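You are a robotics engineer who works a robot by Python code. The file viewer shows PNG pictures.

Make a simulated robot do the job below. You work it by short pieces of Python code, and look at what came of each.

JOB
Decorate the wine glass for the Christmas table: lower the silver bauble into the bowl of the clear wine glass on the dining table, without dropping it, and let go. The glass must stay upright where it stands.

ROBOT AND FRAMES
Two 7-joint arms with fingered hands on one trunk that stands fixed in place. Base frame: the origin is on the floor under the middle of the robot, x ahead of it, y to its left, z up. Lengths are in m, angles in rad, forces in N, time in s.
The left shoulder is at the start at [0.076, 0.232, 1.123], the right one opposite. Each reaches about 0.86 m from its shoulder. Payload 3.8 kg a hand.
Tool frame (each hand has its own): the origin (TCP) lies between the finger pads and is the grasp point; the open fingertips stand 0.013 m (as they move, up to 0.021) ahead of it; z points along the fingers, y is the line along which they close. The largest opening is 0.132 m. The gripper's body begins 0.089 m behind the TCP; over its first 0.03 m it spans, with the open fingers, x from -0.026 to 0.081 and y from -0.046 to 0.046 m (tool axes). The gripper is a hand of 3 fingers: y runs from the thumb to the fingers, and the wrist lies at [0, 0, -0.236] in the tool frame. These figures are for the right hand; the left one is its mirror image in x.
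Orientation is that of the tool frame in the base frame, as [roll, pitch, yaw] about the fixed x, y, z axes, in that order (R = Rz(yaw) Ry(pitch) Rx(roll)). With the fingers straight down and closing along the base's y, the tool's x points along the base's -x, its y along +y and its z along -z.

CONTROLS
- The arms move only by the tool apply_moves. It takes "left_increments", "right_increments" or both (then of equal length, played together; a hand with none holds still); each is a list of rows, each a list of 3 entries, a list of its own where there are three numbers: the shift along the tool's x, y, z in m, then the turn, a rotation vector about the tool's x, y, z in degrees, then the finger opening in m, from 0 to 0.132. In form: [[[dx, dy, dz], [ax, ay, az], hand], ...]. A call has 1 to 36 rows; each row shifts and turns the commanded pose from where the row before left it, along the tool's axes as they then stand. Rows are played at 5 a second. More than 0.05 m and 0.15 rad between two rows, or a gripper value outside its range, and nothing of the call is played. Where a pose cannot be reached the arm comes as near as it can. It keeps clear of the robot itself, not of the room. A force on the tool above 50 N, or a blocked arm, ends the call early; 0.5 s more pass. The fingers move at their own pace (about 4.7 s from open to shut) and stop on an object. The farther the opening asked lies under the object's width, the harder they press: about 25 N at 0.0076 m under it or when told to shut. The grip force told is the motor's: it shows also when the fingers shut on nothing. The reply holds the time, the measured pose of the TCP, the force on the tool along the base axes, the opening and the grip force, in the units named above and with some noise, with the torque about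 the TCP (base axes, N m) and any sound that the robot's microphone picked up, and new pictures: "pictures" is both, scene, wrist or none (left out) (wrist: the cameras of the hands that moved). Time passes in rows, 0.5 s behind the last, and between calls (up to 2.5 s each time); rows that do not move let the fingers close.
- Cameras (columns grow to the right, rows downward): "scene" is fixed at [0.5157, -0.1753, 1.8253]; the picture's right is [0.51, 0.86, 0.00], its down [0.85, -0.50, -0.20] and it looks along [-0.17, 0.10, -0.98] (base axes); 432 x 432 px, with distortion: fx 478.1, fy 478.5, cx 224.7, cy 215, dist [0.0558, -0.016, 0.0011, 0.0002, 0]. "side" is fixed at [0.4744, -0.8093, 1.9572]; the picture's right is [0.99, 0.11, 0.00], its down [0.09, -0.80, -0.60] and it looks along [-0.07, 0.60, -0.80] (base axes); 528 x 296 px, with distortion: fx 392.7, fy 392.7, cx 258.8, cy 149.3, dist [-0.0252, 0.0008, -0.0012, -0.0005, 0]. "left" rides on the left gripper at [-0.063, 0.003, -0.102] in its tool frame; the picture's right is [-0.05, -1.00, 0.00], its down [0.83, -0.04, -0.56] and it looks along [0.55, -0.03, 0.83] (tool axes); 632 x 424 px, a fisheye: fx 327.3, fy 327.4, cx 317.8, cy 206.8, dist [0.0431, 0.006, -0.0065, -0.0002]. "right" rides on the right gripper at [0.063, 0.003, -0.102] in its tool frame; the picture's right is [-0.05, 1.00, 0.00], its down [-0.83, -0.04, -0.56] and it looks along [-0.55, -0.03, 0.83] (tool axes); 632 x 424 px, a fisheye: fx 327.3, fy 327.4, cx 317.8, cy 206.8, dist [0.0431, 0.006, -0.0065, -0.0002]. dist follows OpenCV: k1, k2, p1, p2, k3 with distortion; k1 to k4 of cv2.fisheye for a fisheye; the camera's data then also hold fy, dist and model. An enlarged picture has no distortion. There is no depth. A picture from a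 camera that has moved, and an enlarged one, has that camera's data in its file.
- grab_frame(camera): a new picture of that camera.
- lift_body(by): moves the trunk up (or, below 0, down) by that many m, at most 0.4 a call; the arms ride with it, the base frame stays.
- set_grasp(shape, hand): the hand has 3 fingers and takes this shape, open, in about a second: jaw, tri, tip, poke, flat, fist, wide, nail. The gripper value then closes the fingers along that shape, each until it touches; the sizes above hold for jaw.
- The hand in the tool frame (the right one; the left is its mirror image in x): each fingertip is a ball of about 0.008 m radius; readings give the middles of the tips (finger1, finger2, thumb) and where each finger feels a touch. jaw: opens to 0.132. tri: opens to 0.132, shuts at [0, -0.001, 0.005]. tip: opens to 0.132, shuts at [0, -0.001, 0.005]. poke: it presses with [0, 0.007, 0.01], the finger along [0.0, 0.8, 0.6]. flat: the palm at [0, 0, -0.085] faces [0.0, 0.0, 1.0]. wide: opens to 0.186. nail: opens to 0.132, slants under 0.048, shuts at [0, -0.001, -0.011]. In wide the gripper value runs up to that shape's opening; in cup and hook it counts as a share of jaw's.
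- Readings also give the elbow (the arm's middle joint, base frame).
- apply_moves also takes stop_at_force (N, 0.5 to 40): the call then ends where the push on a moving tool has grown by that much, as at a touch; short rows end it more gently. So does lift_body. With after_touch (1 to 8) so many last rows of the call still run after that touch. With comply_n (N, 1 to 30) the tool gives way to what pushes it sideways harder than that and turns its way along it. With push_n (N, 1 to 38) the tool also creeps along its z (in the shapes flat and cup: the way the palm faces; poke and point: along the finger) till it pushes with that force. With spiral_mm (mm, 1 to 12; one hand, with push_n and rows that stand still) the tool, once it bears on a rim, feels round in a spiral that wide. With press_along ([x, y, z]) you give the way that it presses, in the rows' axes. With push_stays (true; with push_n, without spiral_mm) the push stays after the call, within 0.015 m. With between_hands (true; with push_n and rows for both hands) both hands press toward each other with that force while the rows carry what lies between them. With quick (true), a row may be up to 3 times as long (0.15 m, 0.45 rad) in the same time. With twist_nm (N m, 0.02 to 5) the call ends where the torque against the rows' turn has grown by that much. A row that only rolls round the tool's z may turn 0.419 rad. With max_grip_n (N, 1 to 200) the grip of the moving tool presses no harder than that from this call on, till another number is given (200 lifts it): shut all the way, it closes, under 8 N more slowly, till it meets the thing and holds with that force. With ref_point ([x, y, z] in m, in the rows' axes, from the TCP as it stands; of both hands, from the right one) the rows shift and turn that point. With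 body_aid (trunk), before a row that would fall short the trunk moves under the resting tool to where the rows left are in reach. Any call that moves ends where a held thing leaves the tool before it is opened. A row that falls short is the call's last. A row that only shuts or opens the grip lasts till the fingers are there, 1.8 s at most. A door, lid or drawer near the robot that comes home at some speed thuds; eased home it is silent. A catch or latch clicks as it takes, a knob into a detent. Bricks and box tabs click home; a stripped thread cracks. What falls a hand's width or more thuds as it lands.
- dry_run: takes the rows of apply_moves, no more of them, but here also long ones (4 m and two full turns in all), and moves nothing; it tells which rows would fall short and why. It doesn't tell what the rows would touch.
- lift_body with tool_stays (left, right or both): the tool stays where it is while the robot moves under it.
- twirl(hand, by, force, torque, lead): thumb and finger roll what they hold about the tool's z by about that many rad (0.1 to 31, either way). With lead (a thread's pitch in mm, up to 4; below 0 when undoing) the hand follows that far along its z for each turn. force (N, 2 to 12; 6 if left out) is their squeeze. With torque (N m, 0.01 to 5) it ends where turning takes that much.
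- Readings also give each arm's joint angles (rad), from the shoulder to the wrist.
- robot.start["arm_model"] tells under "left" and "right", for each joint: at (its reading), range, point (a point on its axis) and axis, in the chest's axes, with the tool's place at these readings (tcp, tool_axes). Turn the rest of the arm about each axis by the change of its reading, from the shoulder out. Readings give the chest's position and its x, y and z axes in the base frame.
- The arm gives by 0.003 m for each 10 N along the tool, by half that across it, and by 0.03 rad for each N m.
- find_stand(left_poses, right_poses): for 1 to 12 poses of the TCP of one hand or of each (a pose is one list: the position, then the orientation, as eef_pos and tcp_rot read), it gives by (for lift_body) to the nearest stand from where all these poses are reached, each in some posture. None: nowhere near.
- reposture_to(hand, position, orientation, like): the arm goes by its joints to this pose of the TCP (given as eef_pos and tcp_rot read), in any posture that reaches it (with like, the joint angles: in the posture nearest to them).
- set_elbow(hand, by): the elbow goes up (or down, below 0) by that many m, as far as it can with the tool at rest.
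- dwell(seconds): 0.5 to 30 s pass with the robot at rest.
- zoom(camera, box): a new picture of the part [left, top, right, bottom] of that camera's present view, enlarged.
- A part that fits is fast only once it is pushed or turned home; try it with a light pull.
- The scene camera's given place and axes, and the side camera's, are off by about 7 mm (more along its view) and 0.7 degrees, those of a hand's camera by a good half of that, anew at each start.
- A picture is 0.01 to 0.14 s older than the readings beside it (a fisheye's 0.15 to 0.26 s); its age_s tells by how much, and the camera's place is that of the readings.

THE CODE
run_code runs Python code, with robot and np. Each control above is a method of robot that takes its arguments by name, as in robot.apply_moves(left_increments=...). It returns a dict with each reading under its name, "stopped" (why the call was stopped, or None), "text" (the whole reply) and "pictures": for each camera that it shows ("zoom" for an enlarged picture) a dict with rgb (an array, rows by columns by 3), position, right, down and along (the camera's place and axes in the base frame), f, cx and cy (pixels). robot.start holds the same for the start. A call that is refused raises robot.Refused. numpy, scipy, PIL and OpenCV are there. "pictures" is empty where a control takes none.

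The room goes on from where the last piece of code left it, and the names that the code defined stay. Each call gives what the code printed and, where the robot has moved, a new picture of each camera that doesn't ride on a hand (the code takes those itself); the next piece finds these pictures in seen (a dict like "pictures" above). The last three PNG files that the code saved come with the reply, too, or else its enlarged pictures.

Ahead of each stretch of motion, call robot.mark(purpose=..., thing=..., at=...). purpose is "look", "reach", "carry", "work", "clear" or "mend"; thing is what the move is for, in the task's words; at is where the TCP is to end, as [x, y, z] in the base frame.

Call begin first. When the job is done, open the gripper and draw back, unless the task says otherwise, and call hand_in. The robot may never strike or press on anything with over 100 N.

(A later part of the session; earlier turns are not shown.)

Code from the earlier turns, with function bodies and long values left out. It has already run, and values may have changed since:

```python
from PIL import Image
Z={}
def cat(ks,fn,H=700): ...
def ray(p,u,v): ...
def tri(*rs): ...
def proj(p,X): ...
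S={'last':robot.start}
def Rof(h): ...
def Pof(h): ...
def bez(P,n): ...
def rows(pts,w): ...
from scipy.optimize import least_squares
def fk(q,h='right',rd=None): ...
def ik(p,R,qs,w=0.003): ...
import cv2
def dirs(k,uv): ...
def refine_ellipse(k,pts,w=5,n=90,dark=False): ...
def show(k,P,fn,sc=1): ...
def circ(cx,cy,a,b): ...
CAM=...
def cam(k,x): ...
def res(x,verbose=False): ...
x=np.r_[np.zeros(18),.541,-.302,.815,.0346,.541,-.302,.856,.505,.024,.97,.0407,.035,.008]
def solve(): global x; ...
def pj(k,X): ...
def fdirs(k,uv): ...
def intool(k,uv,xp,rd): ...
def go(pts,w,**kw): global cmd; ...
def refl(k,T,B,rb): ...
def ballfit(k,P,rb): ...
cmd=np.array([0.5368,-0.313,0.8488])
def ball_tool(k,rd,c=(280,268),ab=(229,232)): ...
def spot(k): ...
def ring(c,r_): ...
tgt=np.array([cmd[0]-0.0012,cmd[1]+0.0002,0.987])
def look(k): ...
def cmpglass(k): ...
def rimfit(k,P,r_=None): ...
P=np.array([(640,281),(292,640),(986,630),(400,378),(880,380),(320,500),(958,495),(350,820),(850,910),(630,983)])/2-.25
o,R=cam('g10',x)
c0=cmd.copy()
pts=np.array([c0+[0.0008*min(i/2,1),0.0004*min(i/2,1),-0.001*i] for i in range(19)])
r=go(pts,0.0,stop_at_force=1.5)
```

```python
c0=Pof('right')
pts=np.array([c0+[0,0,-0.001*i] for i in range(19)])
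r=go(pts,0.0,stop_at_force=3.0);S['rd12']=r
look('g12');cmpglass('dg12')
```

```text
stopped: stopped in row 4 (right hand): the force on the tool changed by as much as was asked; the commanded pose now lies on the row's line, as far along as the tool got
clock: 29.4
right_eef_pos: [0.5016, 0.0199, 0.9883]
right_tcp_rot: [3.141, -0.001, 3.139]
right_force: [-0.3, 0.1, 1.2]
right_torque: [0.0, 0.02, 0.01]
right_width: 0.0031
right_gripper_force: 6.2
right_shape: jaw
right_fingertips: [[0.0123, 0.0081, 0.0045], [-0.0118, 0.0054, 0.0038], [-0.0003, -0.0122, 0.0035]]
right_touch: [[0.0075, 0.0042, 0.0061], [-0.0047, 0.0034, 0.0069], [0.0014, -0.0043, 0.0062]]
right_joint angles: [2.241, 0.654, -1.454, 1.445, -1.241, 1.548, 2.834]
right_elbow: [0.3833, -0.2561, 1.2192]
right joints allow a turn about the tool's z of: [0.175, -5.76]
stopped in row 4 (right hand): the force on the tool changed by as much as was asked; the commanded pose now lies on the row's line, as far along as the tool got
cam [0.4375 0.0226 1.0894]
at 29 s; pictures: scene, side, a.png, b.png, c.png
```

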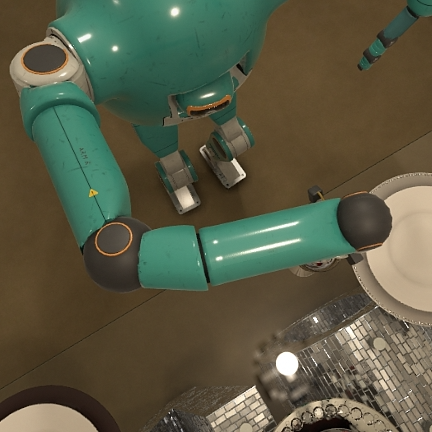

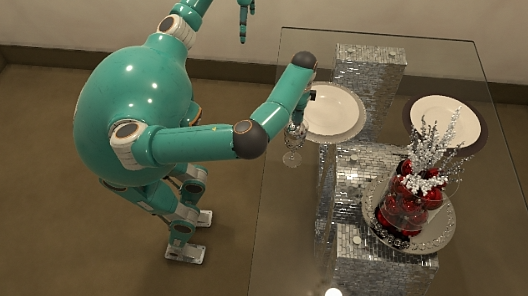

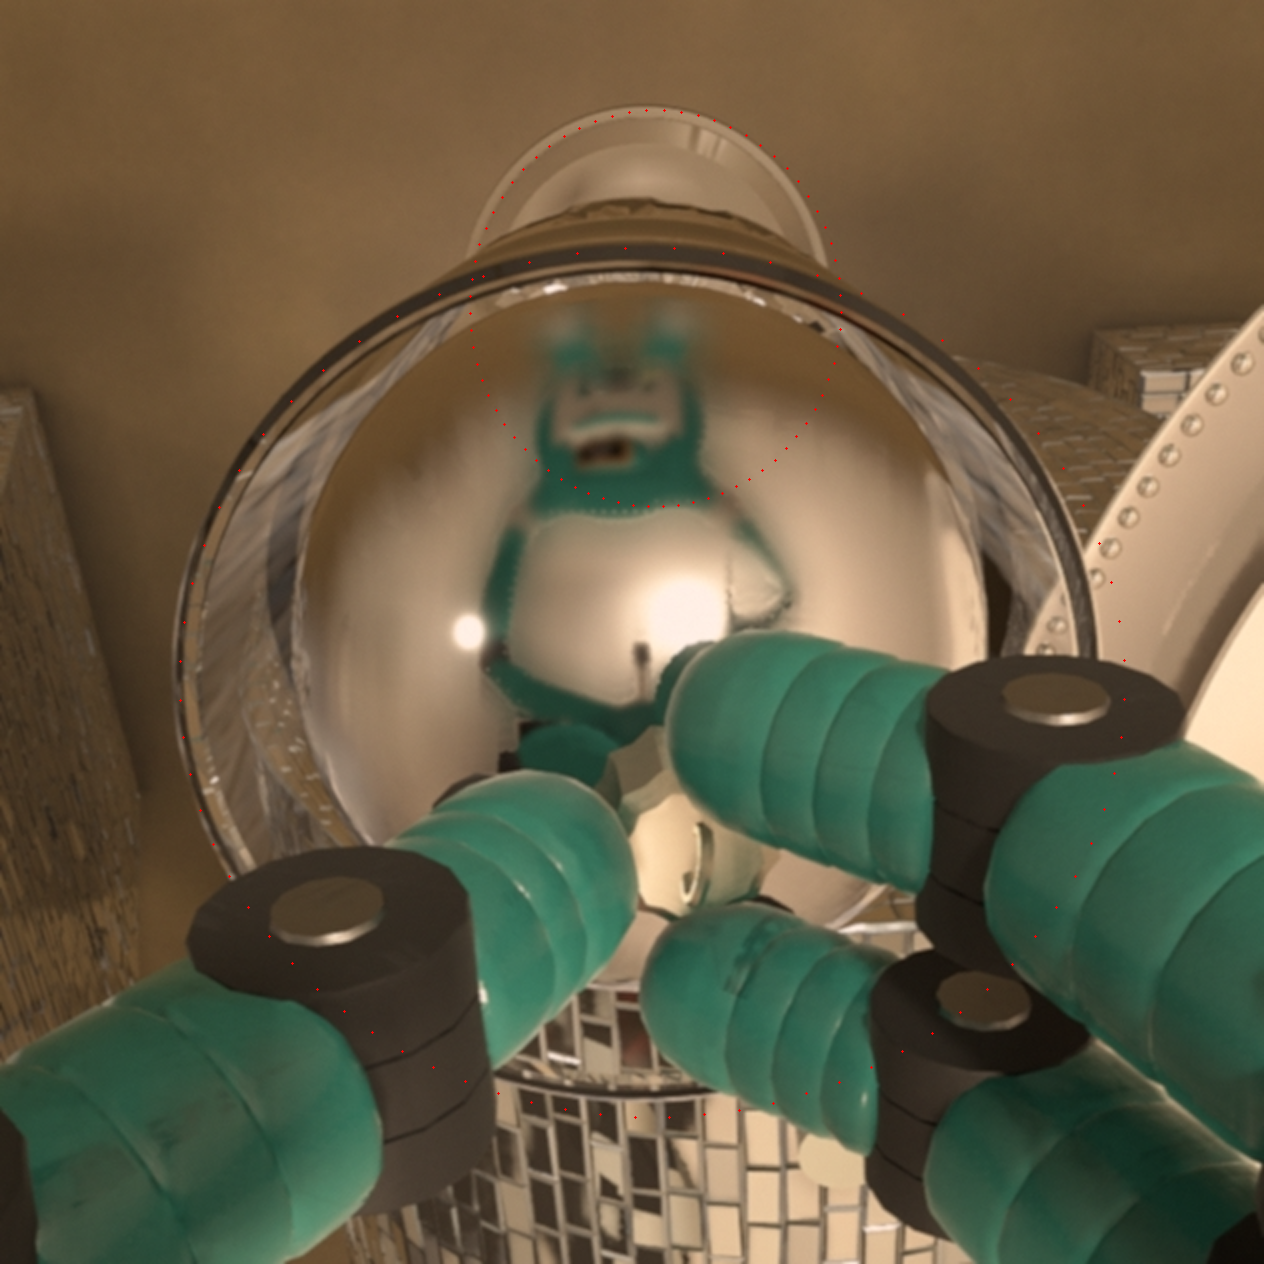

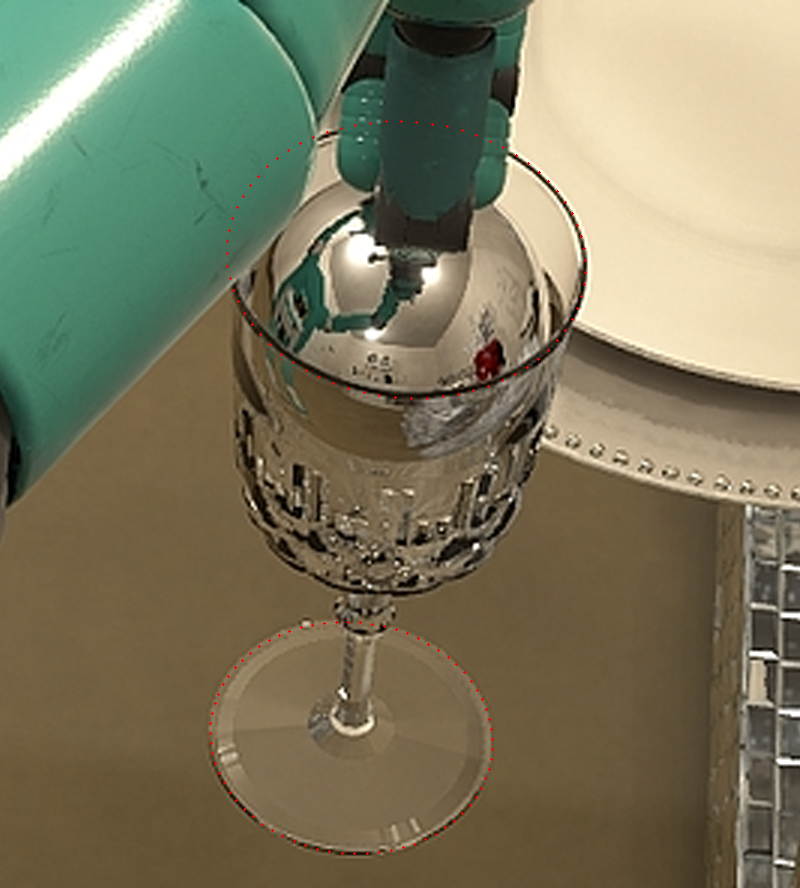

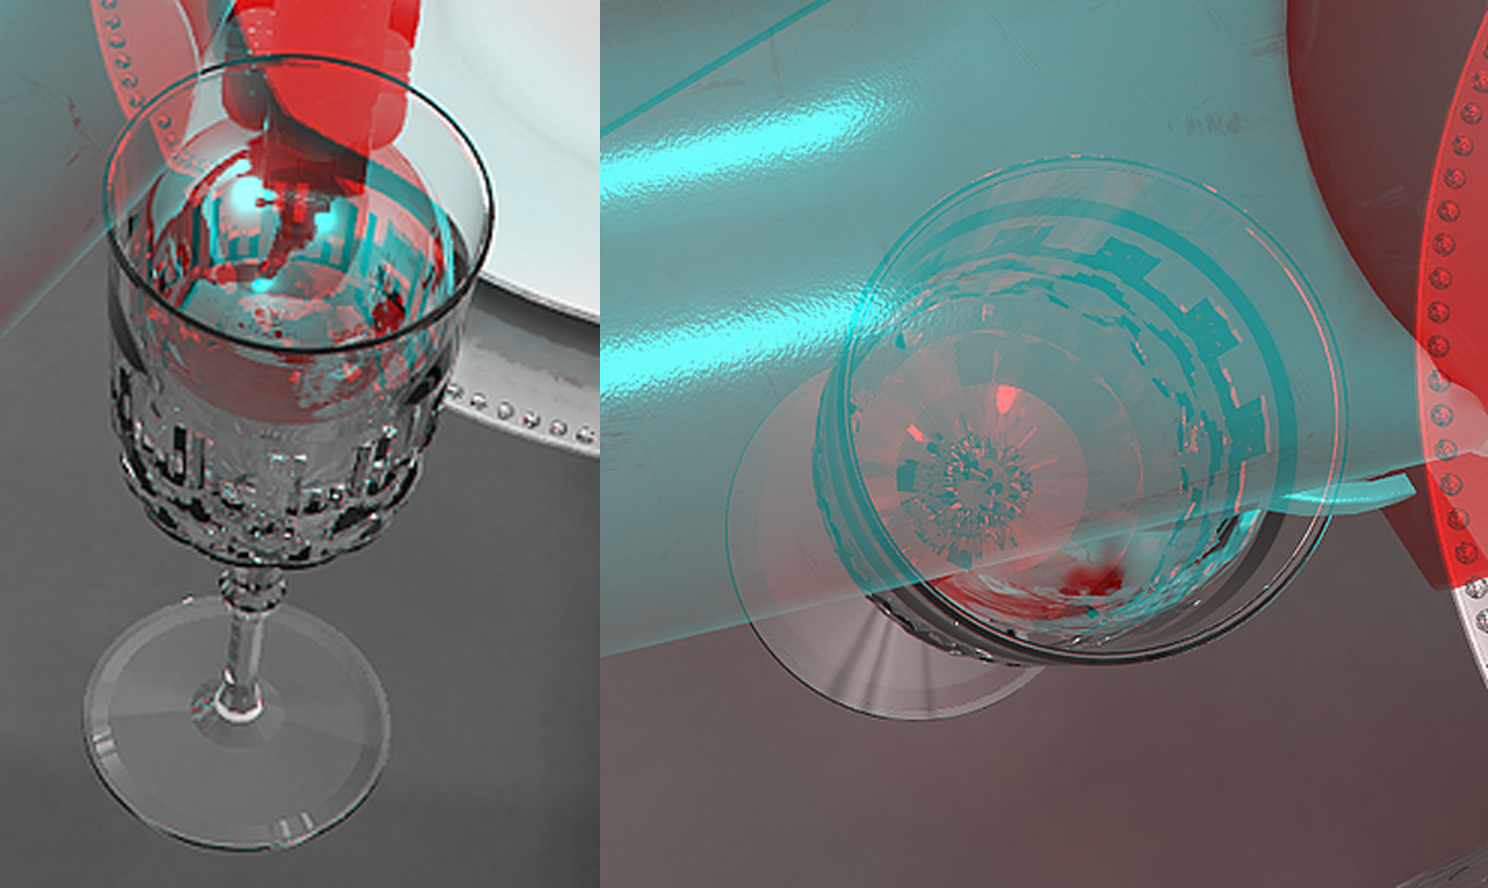

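```python
cmd=Pof('right')
end=np.array([0.46,-0.12,1.11])
robot.mark(purpose='clear',thing='silver bauble',at=list(map(float,end)))
r=go([cmd]*3,[0.014,0.03])
look('g13');cmpglass('dg13')
```

```text
stopped: None
clock: 31.1
right_eef_pos: [0.5017, 0.0199, 0.988]
right_tcp_rot: [3.141, -0.001, 3.139]
right_force: [-0.7, 0.4, -0.5]
right_mean force: [0.04, 0.0, 0.31]
right_torque: [0.01, 0.0, 0.01]
right_width: 0.0304
right_gripper_force: 0.1
right_shape: jaw
right_fingertips: [[0.012, 0.0234, 0.005], [-0.012, 0.0232, 0.005], [-0.0004, -0.0239, 0.0039]]
right_joint angles: [2.241, 0.654, -1.454, 1.445, -1.241, 1.548, 2.834]
right_elbow: [0.3833, -0.2561, 1.2192]
right joints allow a turn about the tool's z of: [0.175, -5.76]
cam [0.4376 0.0226 1.0892]
at 31 s; pictures: scene, side, a.png, b.png, c.png
```

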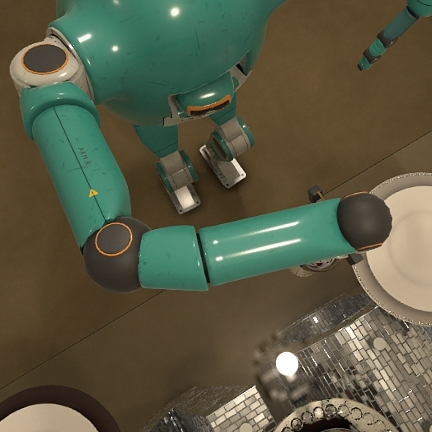

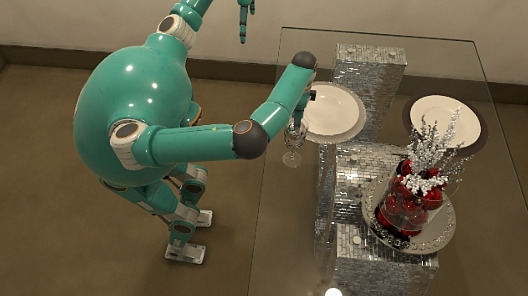

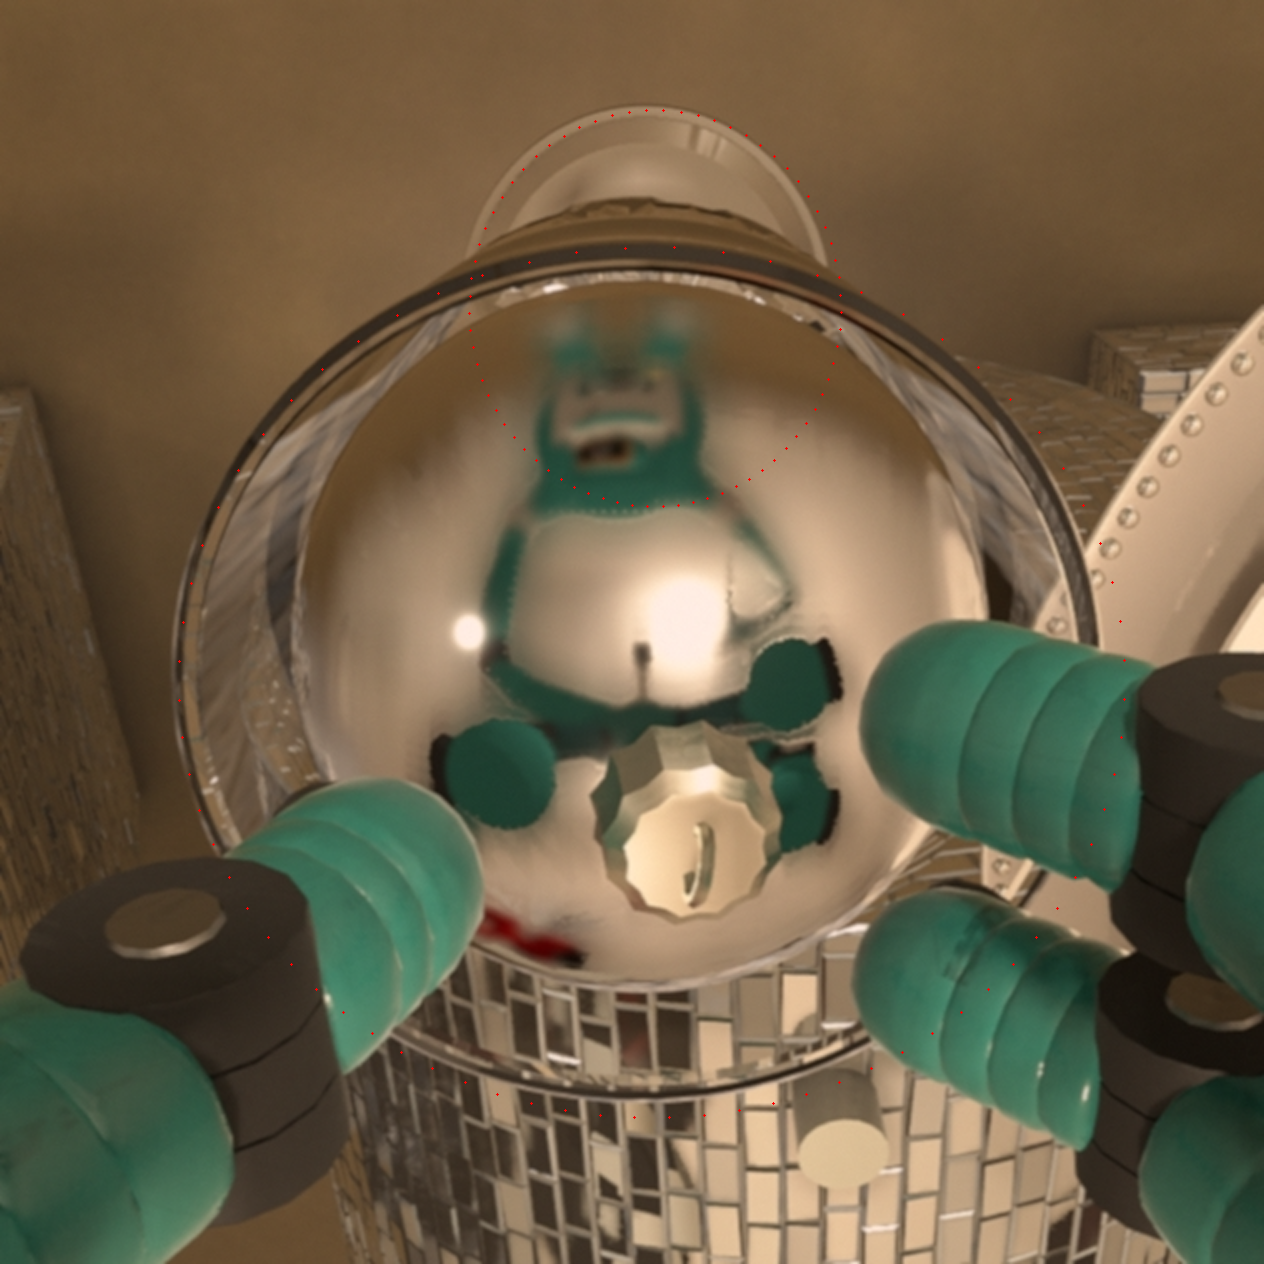

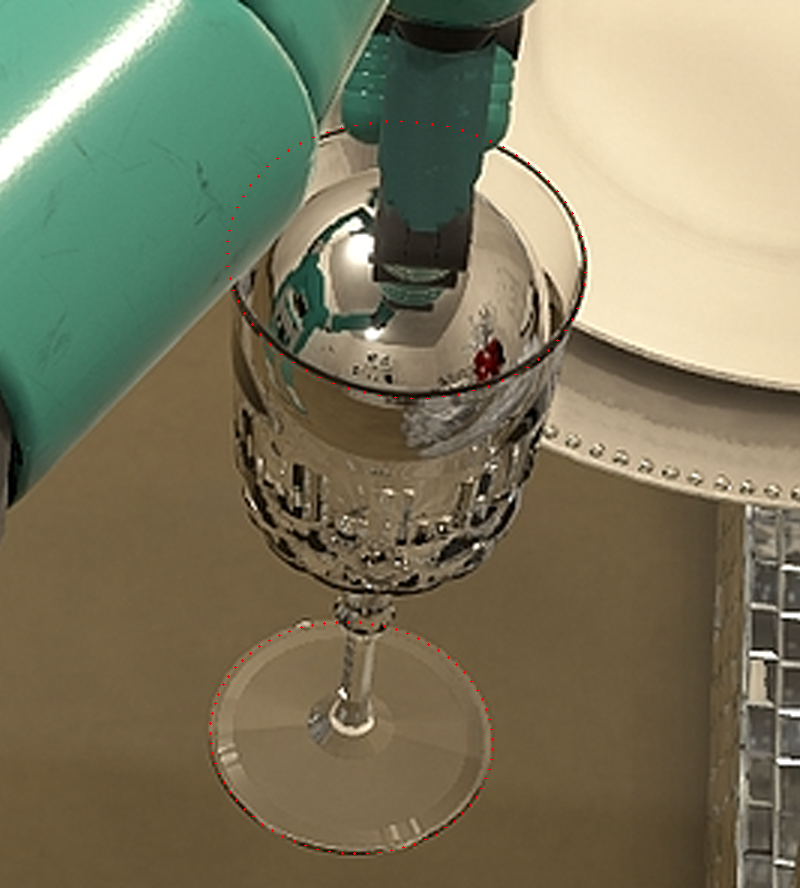

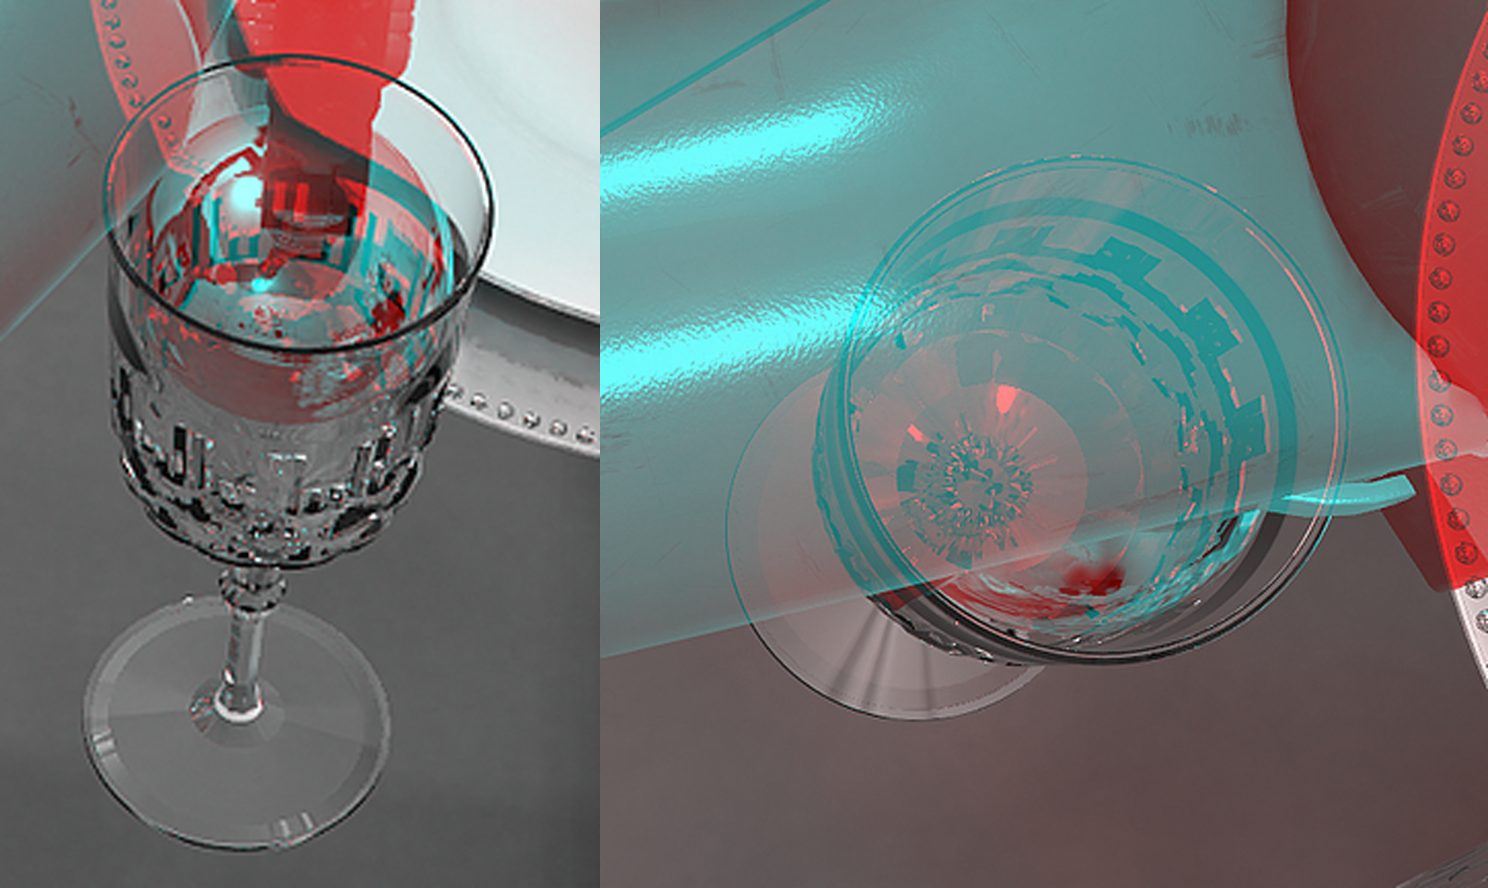

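```python
end=np.array([0.42,-0.17,1.11])
robot.mark(purpose='clear',thing='silver bauble',at=list(map(float,end)))
n=16
pts=bez([cmd,cmd+[0,0,0.07],cmd+[0,-0.01,0.125],end],n)
w=np.minimum(0.03+0.0056*np.maximum(np.arange(1,n+1)-1,0),0.132)
d=robot.dry_run(right_increments=rows(pts,w))['text'];print(d)
if d.startswith('every row'):
    r=go(pts,w)
    cmpglass('dg14')
    cat(['dg14','dg14s'],'a.png')
```

```text
every row is in reach
right fingertips at the last pose, as now bent (base frame): [[0.408, -0.147, 1.104], [0.432, -0.147, 1.104], [0.42, -0.194, 1.105]]
stopped: None
clock: 34.7
right_eef_pos: [0.4197, -0.1708, 1.1091]
right_tcp_rot: [3.139, -0.001, 3.139]
right_force: [0.8, 0.3, -0.7]
right_torque: [0.01, -0.02, -0.02]
right_width: 0.1122
right_gripper_force: 0.1
right_shape: jaw
right_fingertips: [[0.0117, 0.0643, 0.007], [-0.012, 0.0636, 0.0064], [-0.0008, -0.0663, 0.0042]]
right_joint angles: [2.405, 1.283, -1.379, 1.878, -1.011, 1.758, 2.747]
right_elbow: [0.285, -0.4253, 1.2768]
right joints allow a turn about the tool's z of: [0.349, -5.76]
at 35 s; pictures: scene, side, c.png, a.png
```

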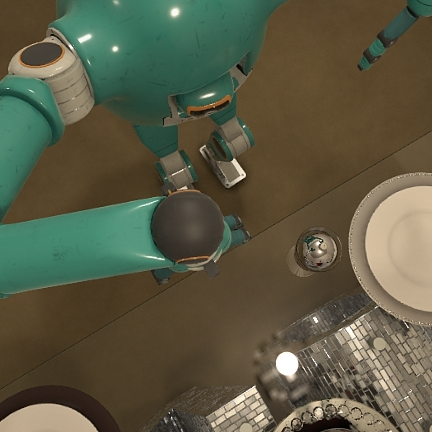

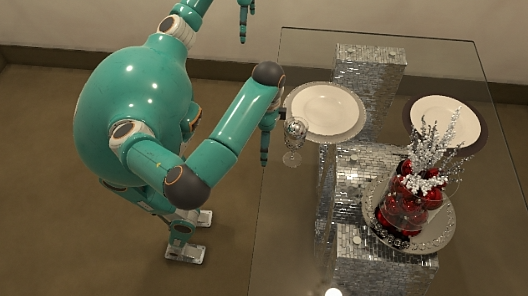

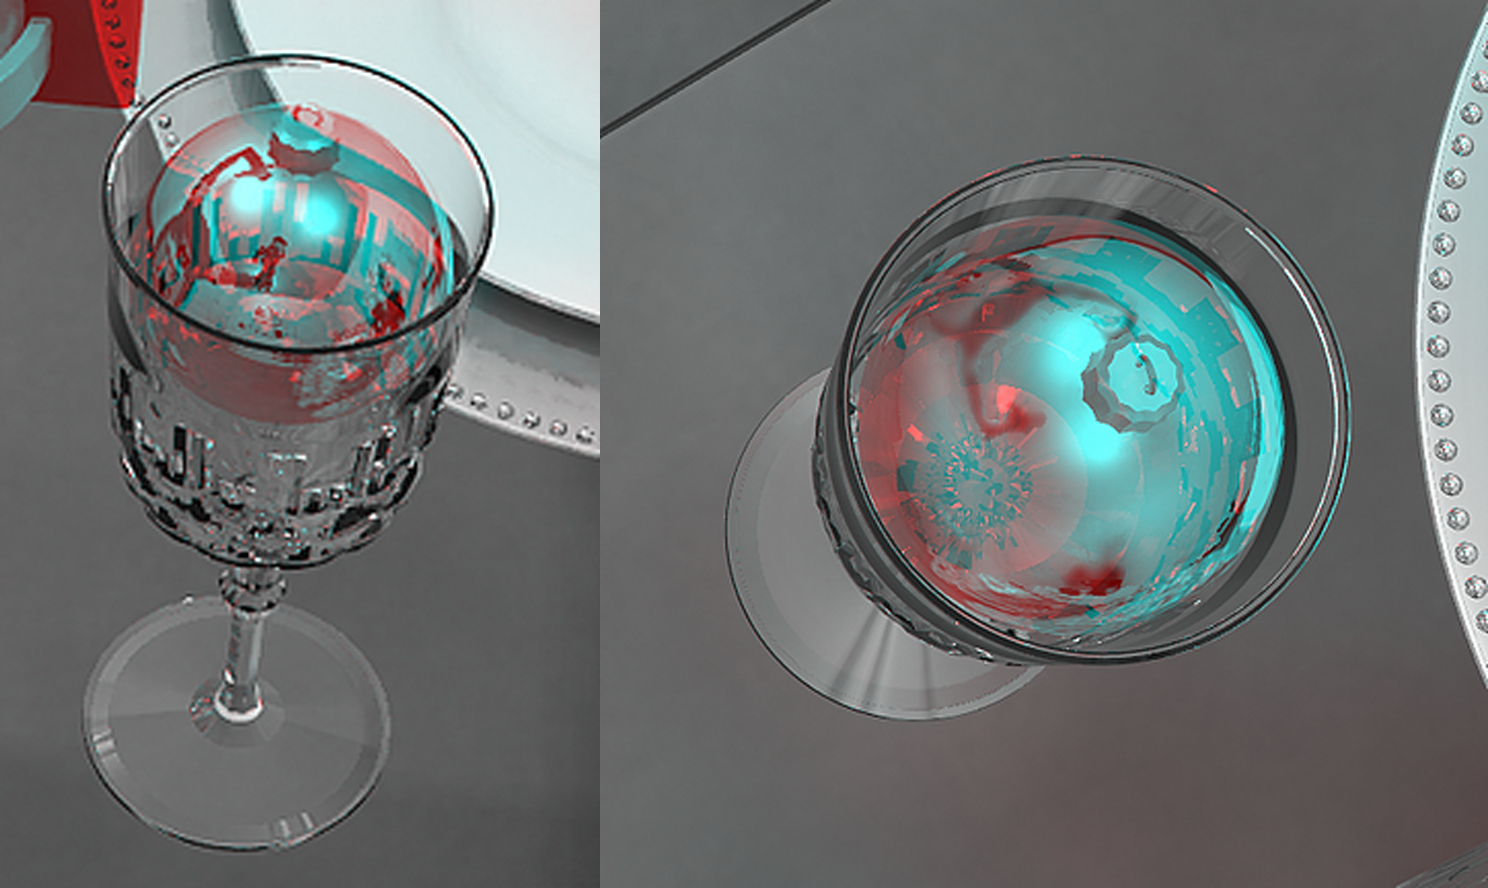

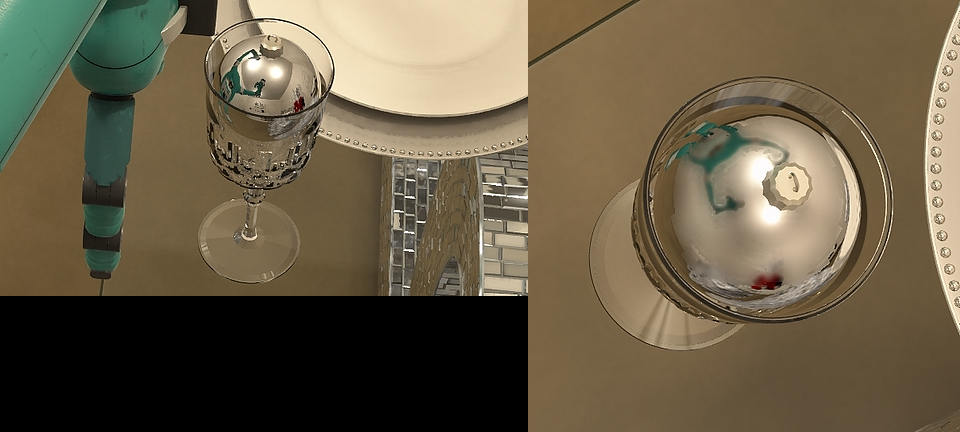

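Request:
hand_in()

```text
Handed in.
```

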